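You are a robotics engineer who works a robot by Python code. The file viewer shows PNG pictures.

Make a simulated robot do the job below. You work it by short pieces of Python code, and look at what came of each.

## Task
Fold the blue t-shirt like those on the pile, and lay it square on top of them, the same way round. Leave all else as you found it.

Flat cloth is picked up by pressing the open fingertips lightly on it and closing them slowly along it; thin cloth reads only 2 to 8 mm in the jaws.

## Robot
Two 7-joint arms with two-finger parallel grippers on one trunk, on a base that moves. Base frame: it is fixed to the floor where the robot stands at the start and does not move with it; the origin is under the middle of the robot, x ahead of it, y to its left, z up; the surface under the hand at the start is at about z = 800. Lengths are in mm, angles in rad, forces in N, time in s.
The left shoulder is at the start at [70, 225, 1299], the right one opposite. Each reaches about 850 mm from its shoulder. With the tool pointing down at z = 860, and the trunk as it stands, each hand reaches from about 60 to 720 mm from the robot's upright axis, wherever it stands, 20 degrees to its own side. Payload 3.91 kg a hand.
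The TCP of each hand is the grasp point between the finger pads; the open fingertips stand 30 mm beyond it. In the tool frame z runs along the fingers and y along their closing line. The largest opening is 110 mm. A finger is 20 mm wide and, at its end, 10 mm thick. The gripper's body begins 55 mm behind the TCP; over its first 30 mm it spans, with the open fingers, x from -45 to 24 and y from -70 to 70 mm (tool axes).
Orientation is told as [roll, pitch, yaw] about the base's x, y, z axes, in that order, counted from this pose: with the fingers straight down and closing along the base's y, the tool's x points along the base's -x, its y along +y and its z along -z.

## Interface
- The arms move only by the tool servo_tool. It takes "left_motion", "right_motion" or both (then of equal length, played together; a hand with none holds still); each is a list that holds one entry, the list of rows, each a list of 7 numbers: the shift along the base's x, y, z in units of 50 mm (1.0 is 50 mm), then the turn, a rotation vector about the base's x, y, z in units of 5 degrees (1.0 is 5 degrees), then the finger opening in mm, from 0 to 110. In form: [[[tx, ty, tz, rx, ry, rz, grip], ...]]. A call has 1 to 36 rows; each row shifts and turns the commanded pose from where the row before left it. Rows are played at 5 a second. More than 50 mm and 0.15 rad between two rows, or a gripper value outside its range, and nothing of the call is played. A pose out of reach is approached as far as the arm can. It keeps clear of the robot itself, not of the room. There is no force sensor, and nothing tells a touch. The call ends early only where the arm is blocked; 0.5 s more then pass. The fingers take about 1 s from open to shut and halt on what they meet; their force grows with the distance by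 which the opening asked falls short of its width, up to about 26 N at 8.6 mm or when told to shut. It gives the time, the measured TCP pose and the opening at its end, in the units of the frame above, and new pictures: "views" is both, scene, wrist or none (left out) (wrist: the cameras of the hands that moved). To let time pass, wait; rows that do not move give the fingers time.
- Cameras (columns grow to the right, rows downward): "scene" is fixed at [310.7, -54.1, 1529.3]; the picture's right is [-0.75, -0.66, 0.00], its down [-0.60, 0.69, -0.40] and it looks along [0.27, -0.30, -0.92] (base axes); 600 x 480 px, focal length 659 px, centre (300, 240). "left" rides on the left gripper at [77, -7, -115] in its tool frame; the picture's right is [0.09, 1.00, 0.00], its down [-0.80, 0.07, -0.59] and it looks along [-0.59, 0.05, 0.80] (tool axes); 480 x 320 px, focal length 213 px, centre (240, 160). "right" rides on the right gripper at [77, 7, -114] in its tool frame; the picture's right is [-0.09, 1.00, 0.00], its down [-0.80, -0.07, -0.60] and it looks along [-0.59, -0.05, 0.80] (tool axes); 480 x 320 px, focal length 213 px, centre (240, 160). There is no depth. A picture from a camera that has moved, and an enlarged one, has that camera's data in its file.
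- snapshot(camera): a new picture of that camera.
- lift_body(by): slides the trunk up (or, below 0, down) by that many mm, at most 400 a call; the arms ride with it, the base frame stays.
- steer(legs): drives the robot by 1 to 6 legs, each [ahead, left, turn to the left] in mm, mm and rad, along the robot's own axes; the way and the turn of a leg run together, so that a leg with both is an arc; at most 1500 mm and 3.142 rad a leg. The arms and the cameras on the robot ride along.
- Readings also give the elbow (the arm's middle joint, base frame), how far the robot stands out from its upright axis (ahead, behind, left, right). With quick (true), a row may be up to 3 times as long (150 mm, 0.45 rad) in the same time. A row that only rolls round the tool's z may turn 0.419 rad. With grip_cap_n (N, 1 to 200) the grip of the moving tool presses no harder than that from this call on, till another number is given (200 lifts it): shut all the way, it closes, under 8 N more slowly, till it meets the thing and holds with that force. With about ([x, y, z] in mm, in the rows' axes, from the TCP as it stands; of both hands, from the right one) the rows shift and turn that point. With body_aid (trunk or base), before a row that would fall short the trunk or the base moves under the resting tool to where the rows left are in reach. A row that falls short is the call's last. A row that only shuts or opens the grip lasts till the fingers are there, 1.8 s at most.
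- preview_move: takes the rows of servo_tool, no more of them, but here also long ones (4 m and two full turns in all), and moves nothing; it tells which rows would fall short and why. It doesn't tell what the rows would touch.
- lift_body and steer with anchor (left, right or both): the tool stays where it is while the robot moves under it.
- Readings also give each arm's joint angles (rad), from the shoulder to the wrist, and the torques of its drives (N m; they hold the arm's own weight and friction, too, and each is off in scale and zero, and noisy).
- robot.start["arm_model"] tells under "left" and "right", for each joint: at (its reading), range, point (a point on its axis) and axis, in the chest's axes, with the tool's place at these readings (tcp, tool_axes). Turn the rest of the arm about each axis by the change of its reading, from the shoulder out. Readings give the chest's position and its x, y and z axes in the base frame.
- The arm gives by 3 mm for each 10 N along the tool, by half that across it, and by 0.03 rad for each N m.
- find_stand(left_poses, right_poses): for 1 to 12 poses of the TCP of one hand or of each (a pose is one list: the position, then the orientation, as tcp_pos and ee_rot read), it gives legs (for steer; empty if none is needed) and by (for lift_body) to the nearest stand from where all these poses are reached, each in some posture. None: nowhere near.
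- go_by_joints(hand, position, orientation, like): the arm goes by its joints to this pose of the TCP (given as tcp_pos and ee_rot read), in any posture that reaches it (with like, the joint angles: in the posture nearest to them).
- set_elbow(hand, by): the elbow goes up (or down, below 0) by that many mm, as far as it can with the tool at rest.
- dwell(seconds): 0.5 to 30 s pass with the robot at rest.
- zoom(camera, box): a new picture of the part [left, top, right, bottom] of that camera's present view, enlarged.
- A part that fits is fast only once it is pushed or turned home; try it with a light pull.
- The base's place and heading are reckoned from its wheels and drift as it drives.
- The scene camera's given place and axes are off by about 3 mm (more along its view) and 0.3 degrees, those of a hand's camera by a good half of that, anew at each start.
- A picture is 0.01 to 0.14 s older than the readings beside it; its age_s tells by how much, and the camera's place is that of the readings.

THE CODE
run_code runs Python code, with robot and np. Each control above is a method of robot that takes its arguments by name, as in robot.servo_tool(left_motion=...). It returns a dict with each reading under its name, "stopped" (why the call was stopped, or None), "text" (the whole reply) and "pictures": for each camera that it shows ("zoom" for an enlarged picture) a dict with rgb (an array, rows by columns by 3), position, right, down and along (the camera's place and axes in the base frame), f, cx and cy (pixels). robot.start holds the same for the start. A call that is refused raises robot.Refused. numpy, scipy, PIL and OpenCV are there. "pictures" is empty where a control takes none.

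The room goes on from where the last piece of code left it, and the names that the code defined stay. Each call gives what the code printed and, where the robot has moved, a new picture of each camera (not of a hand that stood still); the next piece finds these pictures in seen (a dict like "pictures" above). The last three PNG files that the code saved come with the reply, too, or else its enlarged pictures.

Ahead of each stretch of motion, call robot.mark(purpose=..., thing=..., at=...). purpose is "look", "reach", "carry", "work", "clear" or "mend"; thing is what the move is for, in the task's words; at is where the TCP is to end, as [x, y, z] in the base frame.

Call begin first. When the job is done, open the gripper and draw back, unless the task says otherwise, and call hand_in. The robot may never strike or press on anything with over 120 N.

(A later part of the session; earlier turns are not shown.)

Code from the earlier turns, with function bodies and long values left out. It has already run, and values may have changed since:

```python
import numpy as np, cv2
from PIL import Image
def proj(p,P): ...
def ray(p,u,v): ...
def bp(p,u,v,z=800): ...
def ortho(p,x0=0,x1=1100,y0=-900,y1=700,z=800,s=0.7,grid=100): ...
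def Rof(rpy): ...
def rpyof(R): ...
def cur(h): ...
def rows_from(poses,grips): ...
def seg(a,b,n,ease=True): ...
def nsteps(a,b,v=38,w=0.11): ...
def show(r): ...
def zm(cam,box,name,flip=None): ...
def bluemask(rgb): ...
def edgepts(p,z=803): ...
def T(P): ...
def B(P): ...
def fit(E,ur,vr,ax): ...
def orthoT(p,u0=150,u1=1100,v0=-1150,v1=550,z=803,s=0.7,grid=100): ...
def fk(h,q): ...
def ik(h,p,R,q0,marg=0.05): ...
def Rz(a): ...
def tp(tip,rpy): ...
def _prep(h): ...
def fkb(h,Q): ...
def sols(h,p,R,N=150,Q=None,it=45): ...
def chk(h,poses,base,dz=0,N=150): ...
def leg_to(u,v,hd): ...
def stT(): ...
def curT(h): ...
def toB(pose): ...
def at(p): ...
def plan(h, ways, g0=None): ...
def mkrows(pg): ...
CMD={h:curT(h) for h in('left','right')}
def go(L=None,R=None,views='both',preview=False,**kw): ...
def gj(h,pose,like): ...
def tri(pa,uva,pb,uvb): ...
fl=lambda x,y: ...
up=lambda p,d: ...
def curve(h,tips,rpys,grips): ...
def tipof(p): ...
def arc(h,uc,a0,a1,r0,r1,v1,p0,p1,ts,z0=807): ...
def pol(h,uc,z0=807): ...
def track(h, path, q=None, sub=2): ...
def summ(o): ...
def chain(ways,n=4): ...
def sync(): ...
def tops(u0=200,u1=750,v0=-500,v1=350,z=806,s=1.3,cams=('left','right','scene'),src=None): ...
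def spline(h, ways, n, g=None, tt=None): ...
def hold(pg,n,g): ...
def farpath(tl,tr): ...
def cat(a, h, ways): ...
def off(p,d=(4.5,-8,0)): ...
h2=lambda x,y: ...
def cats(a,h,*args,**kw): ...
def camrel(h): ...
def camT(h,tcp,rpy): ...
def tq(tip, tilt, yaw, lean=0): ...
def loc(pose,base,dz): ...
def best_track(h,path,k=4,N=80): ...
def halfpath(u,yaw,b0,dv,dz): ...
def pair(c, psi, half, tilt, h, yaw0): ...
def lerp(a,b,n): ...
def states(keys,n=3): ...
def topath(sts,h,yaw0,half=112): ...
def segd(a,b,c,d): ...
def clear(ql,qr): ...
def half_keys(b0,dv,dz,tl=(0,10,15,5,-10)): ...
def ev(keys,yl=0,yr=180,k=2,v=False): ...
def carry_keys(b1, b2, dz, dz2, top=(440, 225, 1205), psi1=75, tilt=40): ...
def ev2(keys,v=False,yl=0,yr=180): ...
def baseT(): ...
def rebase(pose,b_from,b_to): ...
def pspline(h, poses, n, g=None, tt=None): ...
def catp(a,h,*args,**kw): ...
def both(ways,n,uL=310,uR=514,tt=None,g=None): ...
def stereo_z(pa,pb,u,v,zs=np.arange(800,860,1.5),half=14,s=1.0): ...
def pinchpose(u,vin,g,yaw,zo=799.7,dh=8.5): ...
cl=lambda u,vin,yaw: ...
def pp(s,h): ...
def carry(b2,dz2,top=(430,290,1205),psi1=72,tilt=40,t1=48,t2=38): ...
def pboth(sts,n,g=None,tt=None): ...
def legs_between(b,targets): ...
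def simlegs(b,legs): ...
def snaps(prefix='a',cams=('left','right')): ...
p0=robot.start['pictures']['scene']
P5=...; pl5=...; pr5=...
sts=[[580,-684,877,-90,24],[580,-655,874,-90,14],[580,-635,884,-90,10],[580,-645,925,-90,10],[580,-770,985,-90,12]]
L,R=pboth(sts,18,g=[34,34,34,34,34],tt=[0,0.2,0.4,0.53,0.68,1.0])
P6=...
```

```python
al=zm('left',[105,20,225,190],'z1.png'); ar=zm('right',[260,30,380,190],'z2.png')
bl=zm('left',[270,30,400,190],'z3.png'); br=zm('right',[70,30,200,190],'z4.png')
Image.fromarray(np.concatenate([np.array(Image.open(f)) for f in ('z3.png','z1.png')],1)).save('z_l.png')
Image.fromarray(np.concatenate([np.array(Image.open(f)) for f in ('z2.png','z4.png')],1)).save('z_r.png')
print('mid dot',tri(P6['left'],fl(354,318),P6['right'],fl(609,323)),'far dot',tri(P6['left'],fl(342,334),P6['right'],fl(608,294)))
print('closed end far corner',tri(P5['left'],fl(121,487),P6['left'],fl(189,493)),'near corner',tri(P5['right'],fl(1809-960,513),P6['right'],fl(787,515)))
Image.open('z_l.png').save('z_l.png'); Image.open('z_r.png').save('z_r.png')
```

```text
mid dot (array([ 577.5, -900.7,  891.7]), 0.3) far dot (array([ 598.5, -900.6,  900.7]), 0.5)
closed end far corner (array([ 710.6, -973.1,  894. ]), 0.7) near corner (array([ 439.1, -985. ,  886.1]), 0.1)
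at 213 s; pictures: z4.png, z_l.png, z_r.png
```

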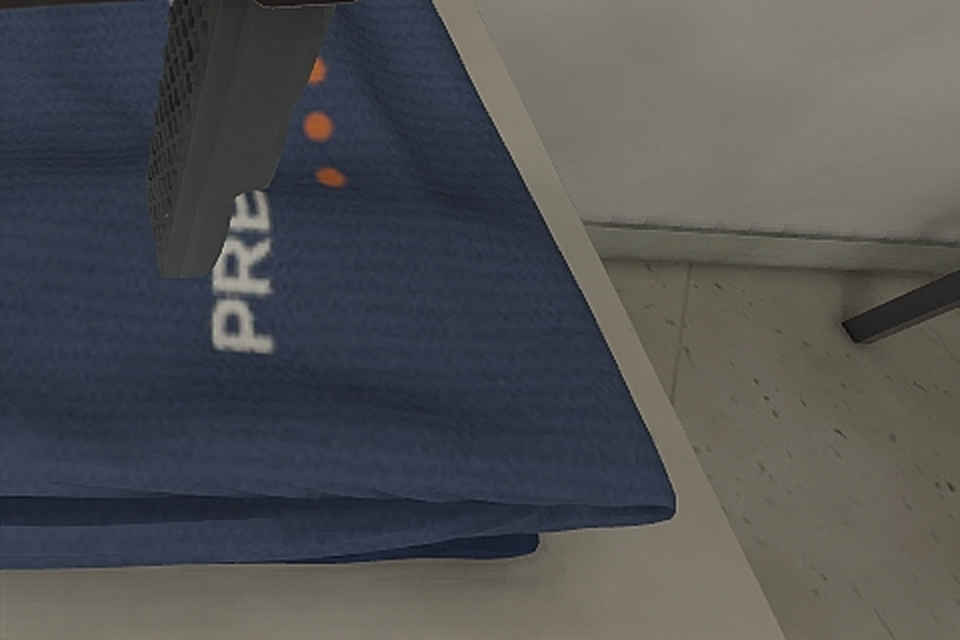

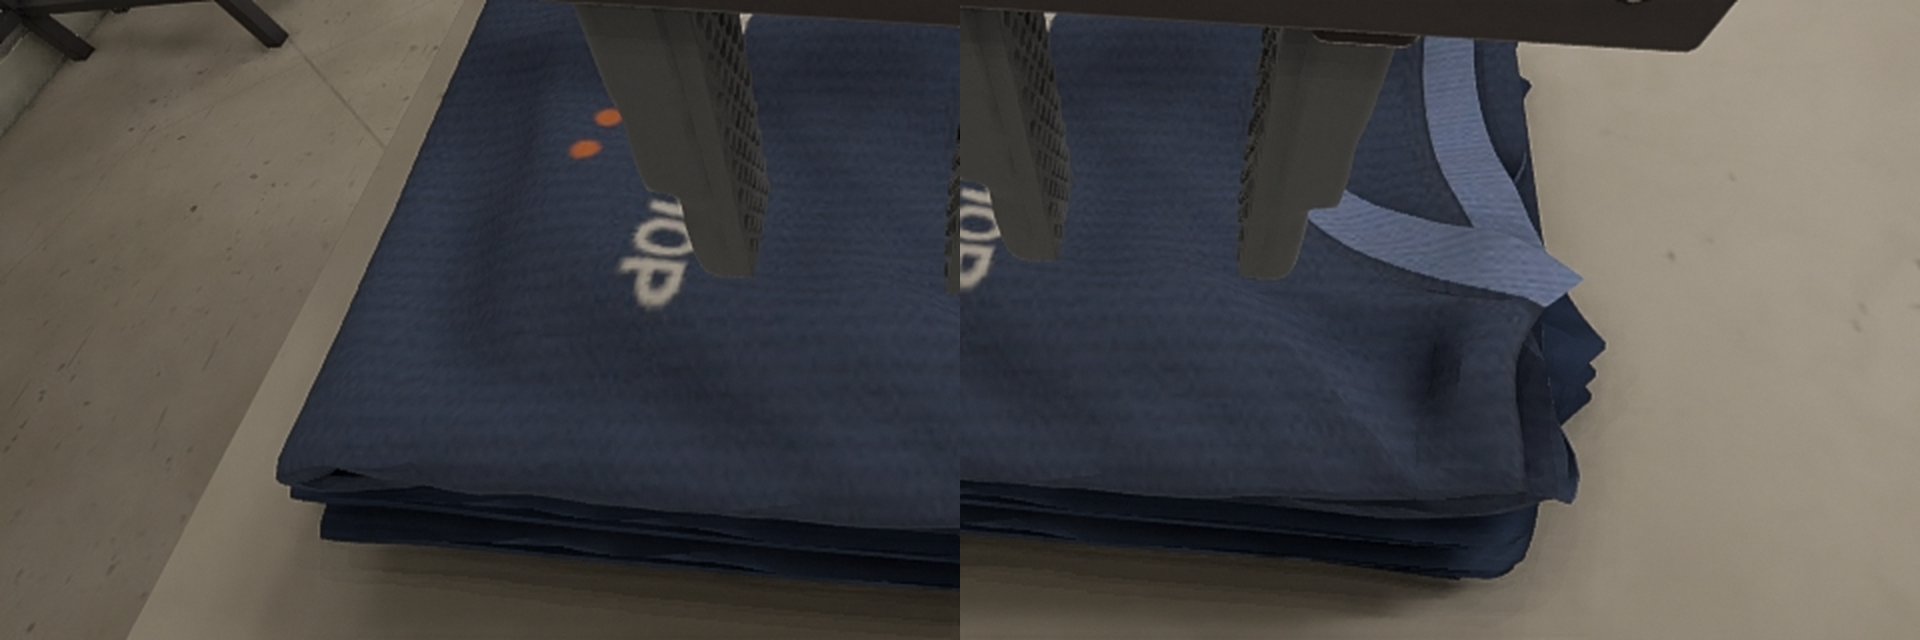

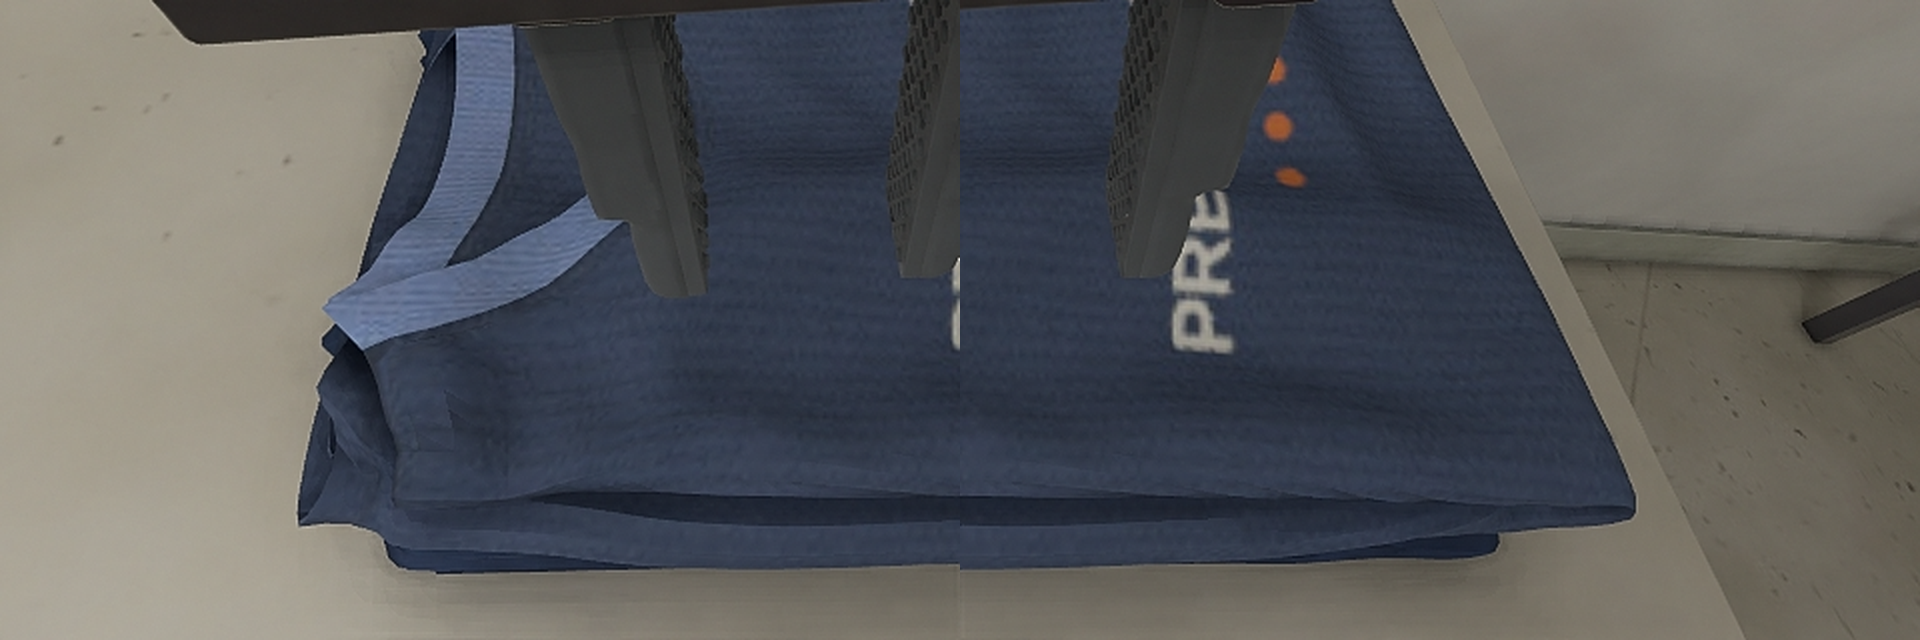

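View /z5_l.png

```text
The path /z5_l.png does not exist. Please provide a valid path.
```

```python
import os; print(os.getcwd())
cl=zm('left',[340,45,400,85],'c_l.png'); cr=zm('right',[75,40,135,80],'c_r.png')
Image.fromarray(np.concatenate([np.array(Image.open(f)) for f in ('z5_l.png','c_l.png')],1)).save('z_l.png')
Image.fromarray(np.concatenate([np.array(Image.open(f)) for f in ('z5_r.png','c_r.png')],1)).save('z_r.png')
```

```text
/workdir/runs/start0
at 213 s; pictures: c_r.png, z_l.png, z_r.png
```

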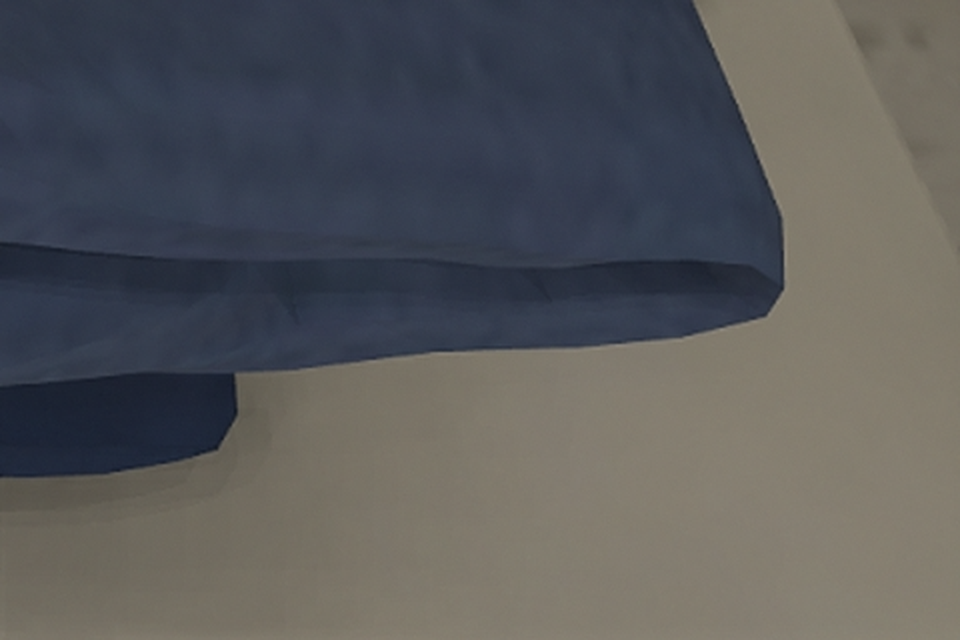

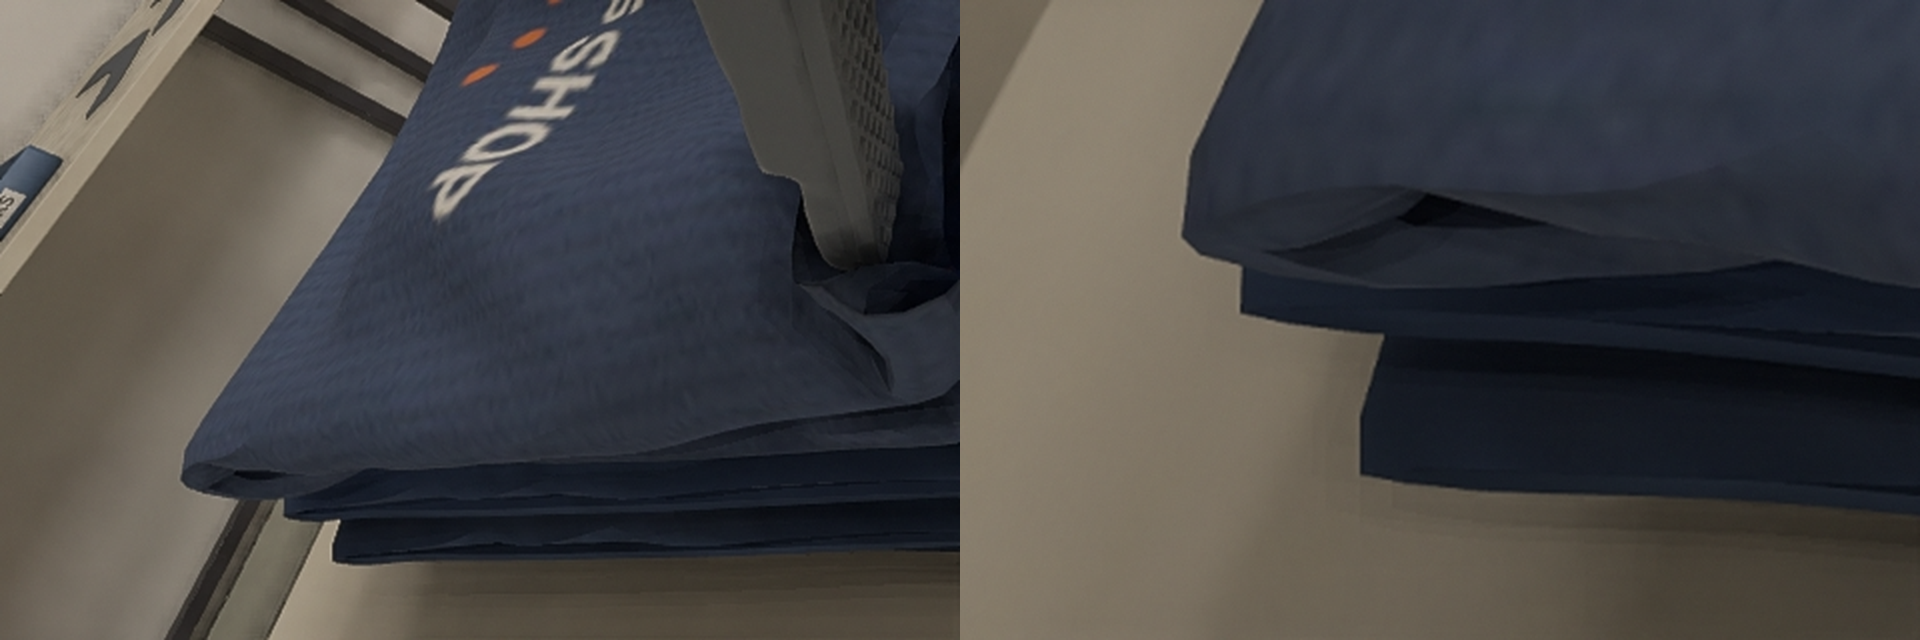

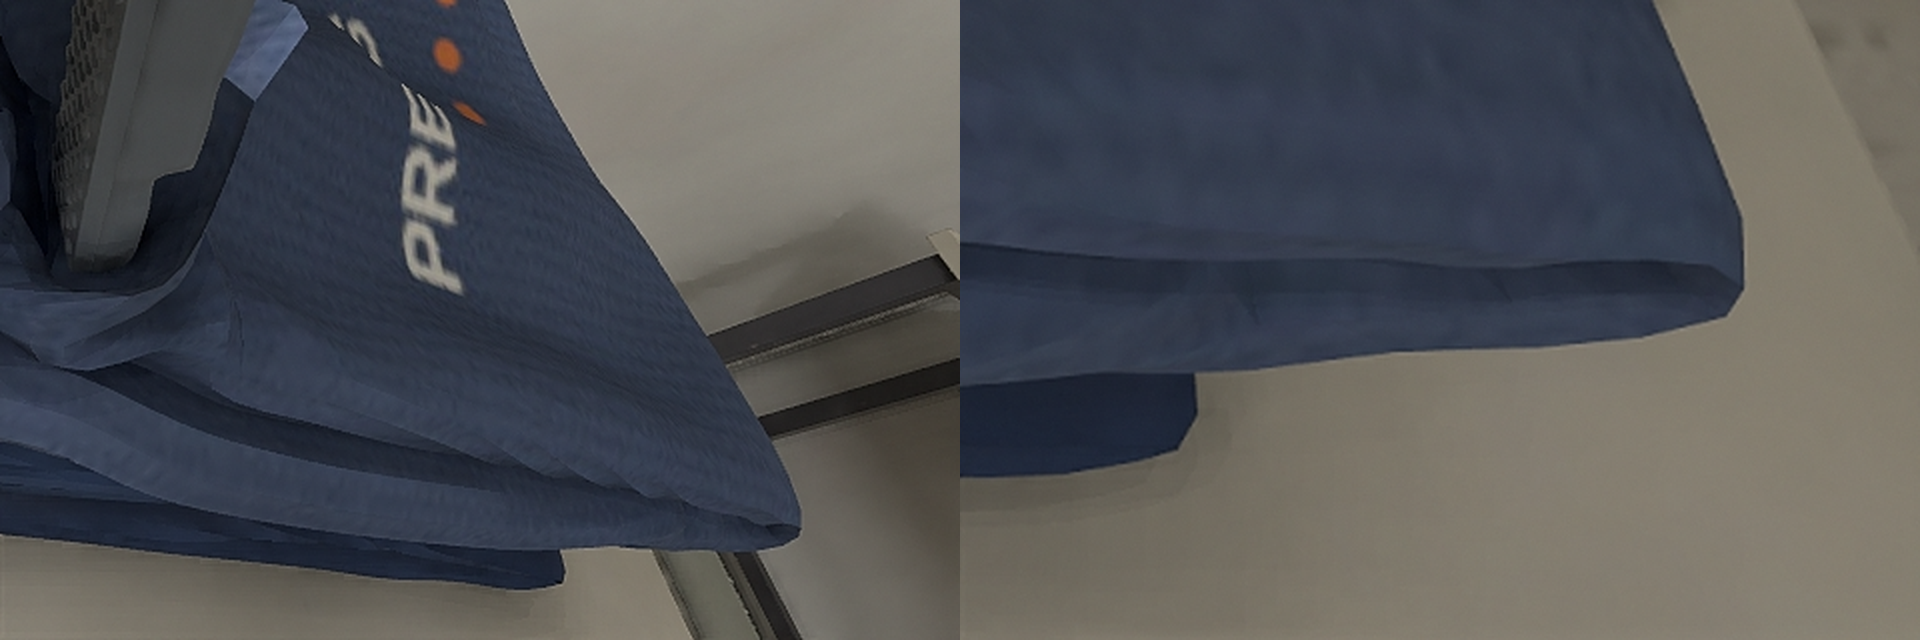

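```python
print('ours far',tri(pl5,fl(181,478),cl,fl(223,237)),'ours near',tri(pr5,fl(800,530),cr,fl(783,290)))
print('pile top far',tri(pl5,fl(285,516),cl,fl(281,312)),'pile low far',tri(pl5,fl(333,560),cl,fl(401,472)),'pile low near',tri(pr5,fl(565,572),cr,fl(237,412)))
for z in (850,865,880,895):
    print(z,'collar far',T(bp(al,*fl(1582-960,279),z)).round(),'collar near',T(bp(ar,*fl(323,308),z)).round(),'shoulder far',T(bp(al,*fl(1525-960,492),z)).round(),'shoulder near',T(bp(ar,*fl(393,503),z)).round(),'hem far',T(bp(al,*fl(1573-960,502),z)).round(),'hem near',T(bp(ar,*fl(299,525),z)).round())
print('mid dot P5',tri(pl5,fl(529,39),pr5,fl(447,55)))
```

```text
ours far (array([ 713.5, -970.5,  895. ]), 0.4) ours near (array([ 438.8, -984.1,  887.2]), 0.7)
pile top far (array([  711. , -1003.6,   853.1]), 0.4) pile low far (array([  720.1, -1001.9,   833.8]), 0.4) pile low near (array([ 442.6, -989.6,  817. ]), 0.1)
850 collar far [ 635. -657.  850.] collar near [ 519. -649.  850.] shoulder far [ 703. -686.  850.] shoulder near [ 460. -680.  850.] hem far [ 705. -674.  850.] hem near [ 455. -657.  850.]
865 collar far [ 642. -661.  865.] collar near [ 512. -654.  865.] shoulder far [ 706. -689.  865.] shoulder near [ 457. -683.  865.] hem far [ 708. -677.  865.] hem near [ 452. -662.  865.]
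880 collar far [ 649. -665.  880.] collar near [ 505. -658.  880.] shoulder far [ 710. -692.  880.] shoulder near [ 453. -686.  880.] hem far [ 712. -681.  880.] hem near [ 449. -666.  880.]
895 collar far [ 656. -670.  895.] collar near [ 499. -663.  895.] shoulder far [ 713. -695.  895.] shoulder near [ 450. -689.  895.] hem far [ 715. -684.  895.] hem near [ 445. -670.  895.]
mid dot P5 (array([ 577.8, -901.9,  889.5]), 0.2)
at 213 s; pictures: none, as the robot has not moved
```

```python
pl_=tq([720,-745,1165],-12,180); pr_=tq([415,-800,1150],-8,0)
print(np.degrees(rpyof(pl_[1])).round(),np.degrees(rpyof(pr_[1])).round(), np.degrees(rpyof(CMD['left'][1])).round(),np.degrees(rpyof(CMD['right'][1])).round())
L=pspline('left',[pl_],10,g=80); R=pspline('right',[pr_],10,g=80)
go(L=L,R=R,preview=True)
```

```text
[ 12.   0. 180.] [-8.  0.  0.] [ 12.   0. 180.] [-12.   0.   0.]
every row is in reach
at 213 s; pictures: scene
```

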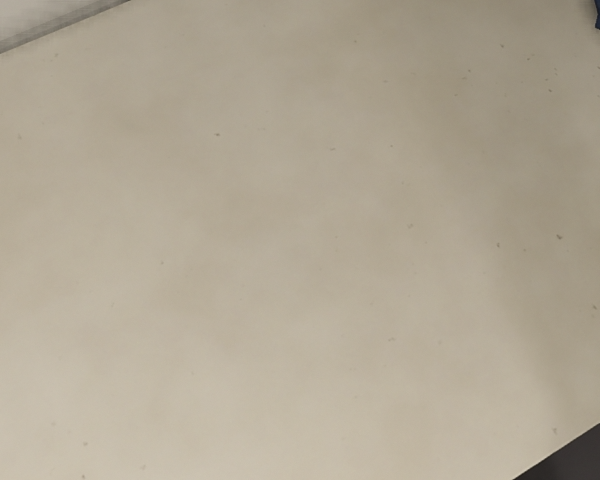

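```python
robot.mark(purpose='clear',thing='blue t-shirt on the pile',at=at(pr_[0]))
r=go(L=L,R=R,views='none'); print('reach' in r['text'], r['stopped'])
P7={c:robot.snapshot(camera=c)['pictures'][c] for c in ('left','right')}
dl=zm('left',[130,20,390,193],'z_l.png'); dr=zm('right',[120,20,380,193],'z_r.png')
ims=[orthoT(p,380,800,-1120,-580,880,1.6,50) for p in (dl,dr)]
Image.fromarray(np.concatenate(ims,1)).save('t_b.png')
```

```text
t 215.5 stopped None base [ 162.2 -358.8] -48.0 chest z 1394.2 out [704.0, 265.0, 404.0, 390.0]
left tcp [ 721.  -739.4 1195.5] tip [ 720.9 -745.8 1166.2] rpy [  12.1   -0.3 -179.9] grip 80.3 q [ 1.89  0.4  -2.    1.09 -1.21  0.41  0.01] elb [ 631. -402. 1480.] tq [19.11, -0.43, 7.34, -2.67, 0.41, 0.09, -0.06]
right tcp [ 416.8 -796.4 1177.9] tip [ 416.8 -800.5 1148.2] rpy [-8.   0.1  0.2] grip 79.4 q [ 2.08  0.38 -2.06  1.78 -1.27  0.28  2.06] elb [ 141. -816. 1529.] tq [15.96, -0.79, 5.92, -5.34, -0.31, -0.27, -0.13]
left dev [ 1.  -0.7  1.2] [-0.1  0.3  0.1]
right dev [ 1.8 -0.5 -1.8] [0.  0.1 0.2]
False None
at 215 s; pictures: scene, right, left, z_l.png, z_r.png, t_b.png
```

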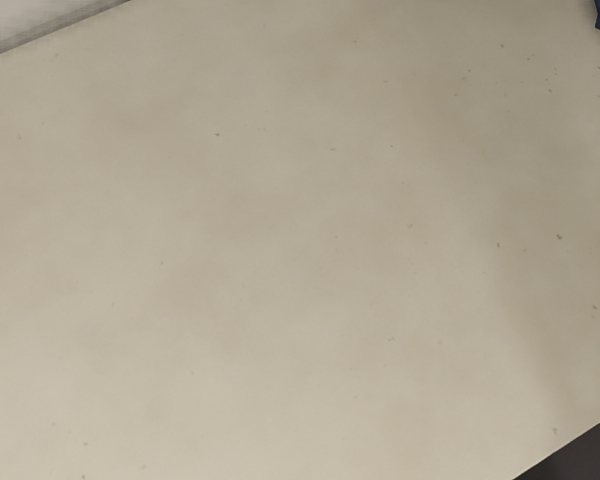

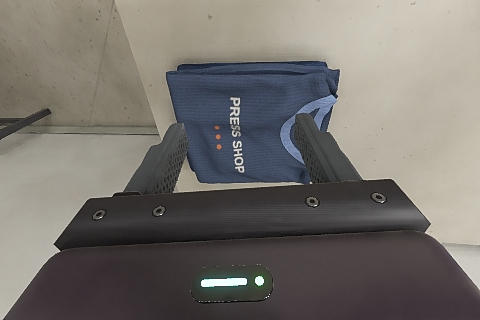

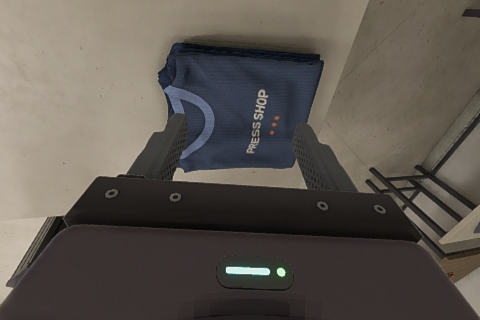

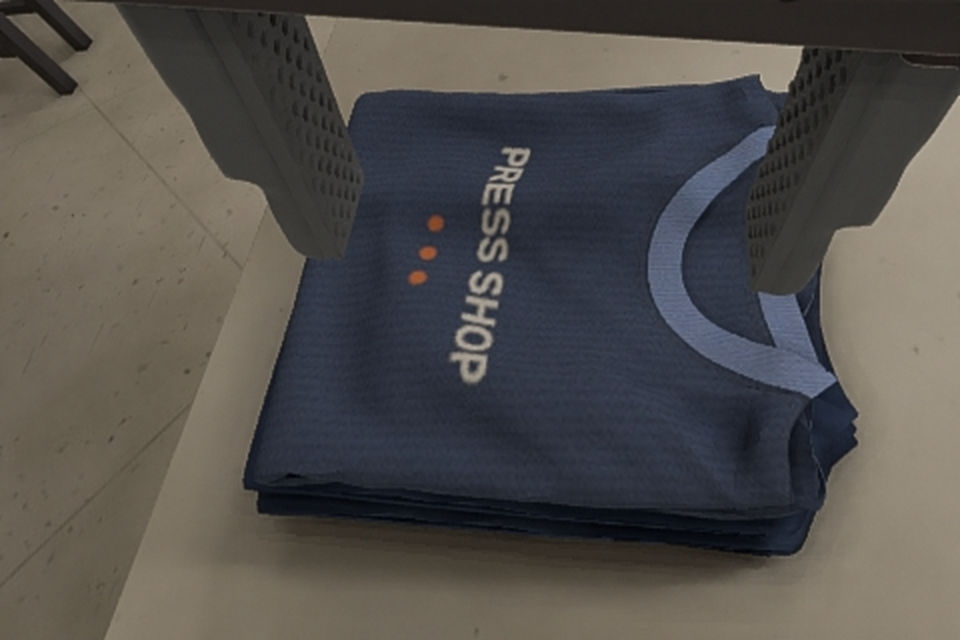

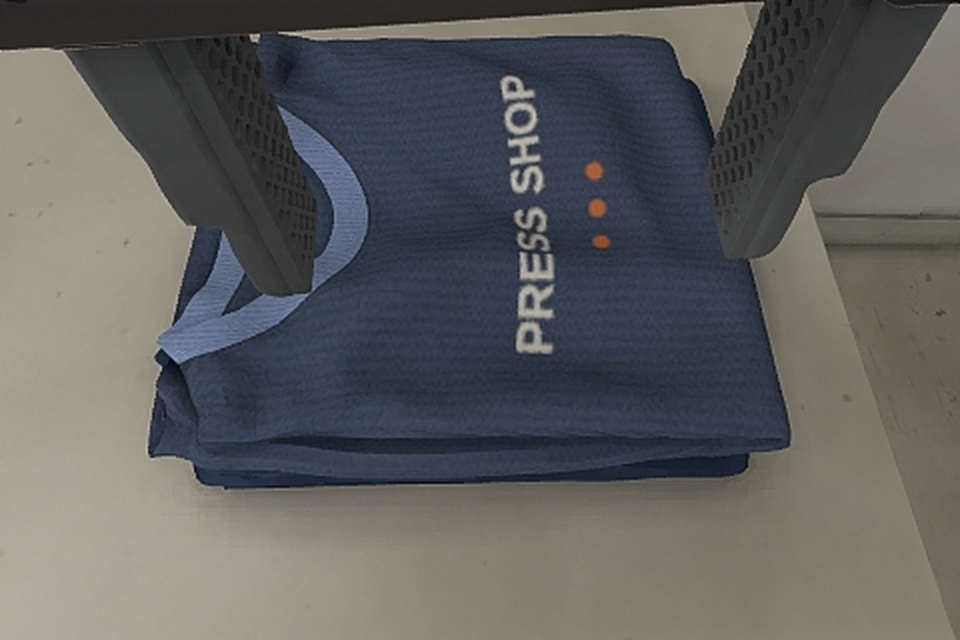

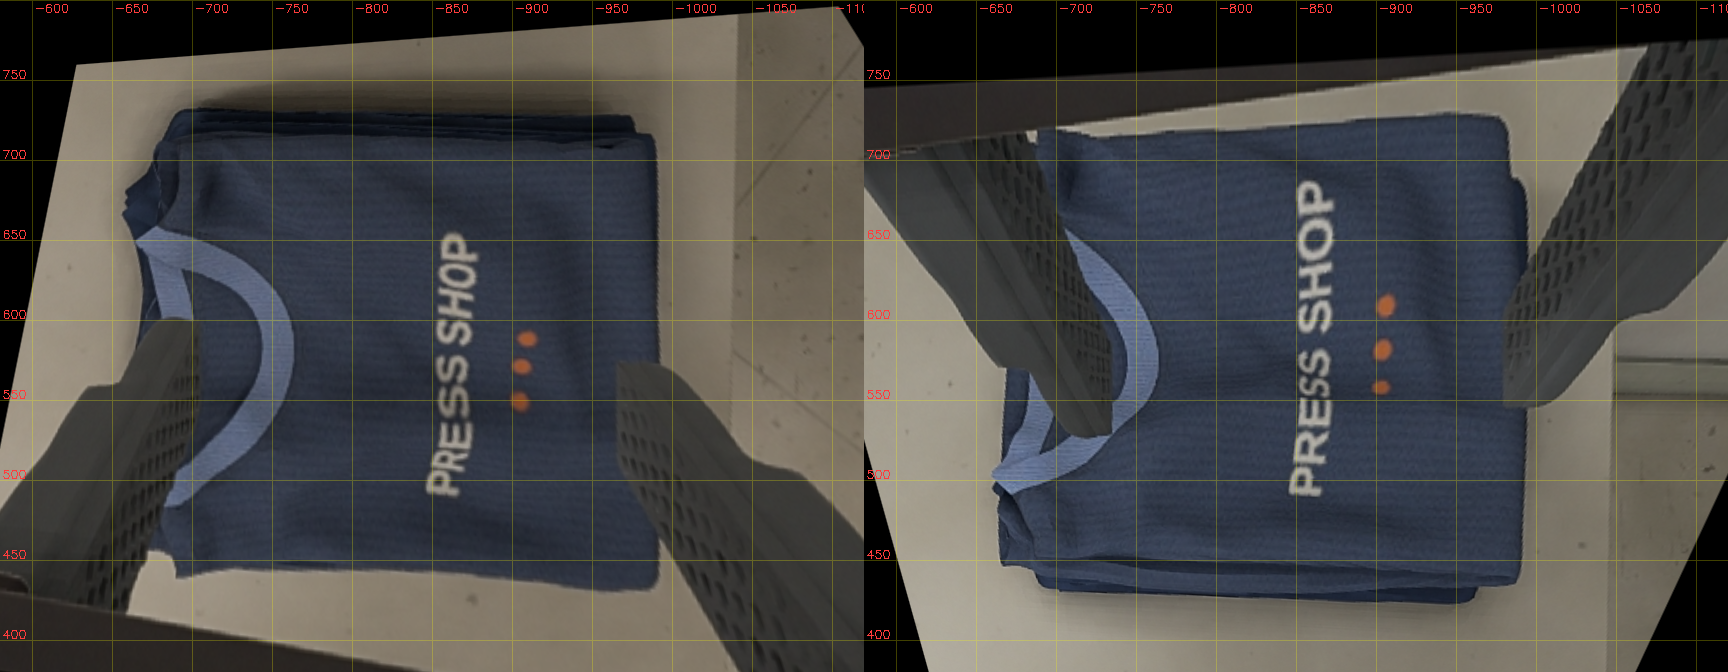

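```python
for n,a,b in (('dot near',(436,223),(601,242)),('dot mid',(428,253),(597,208)),('dot far',(417,278),(594,171)),('P near',(502,149),(551,353)),('collar low',(647,265),(368,213)),('near closed corner',(357,97),(790,440)),('far closed corner',(253,478),(670,42)),('near shoulder',(759,75),(199,442)),('far shoulder',(792,506),(262,35))):
    print(n,tri(dl,fl(*a),dr,fl(*b)))
print('collar near',tri(ar,fl(323,308),dr,fl(157,342)),'collar far',tri(al,fl(1582-960,279),dl,fl(837,380)))
print('pile top far corner',tri(cl,fl(281,312),dl,fl(245,488)),'pile collar tip far',tri(al,fl(1605-960,346),dl,fl(858,414)))
```

```text
dot near (array([ 553.4, -900.8,  887.9]), 0.3)
dot mid (array([ 575.8, -901.4,  889.3]), 0.3)
dot far (array([ 597.2, -901. ,  897.8]), 0.6)
P near (array([ 490.6, -865.9,  879.3]), 1.2)
collar low (array([ 580. , -764.4,  876.9]), 0.3)
near closed corner (array([ 438. , -988. ,  883.4]), 1.1)
far closed corner (array([ 712.7, -975.6,  891.9]), 0.2)
near shoulder (array([ 449. , -690.6,  891.6]), 0.3)
far shoulder (array([ 711.7, -691.6,  886.5]), 0.8)
collar near (array([ 481.4, -674.9,  933.4]), 0.1) collar far (array([ 647.6, -664.2,  876.9]), 0.4)
pile top far corner (array([  710.3, -1004.8,   851.9]), 0.1) pile collar tip far (array([ 652.9, -650.9,  836.9]), 0.0)
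at 215 s; pictures: none, as the robot has not moved
```

Request:
hand_in()

```text
Handed in.
```

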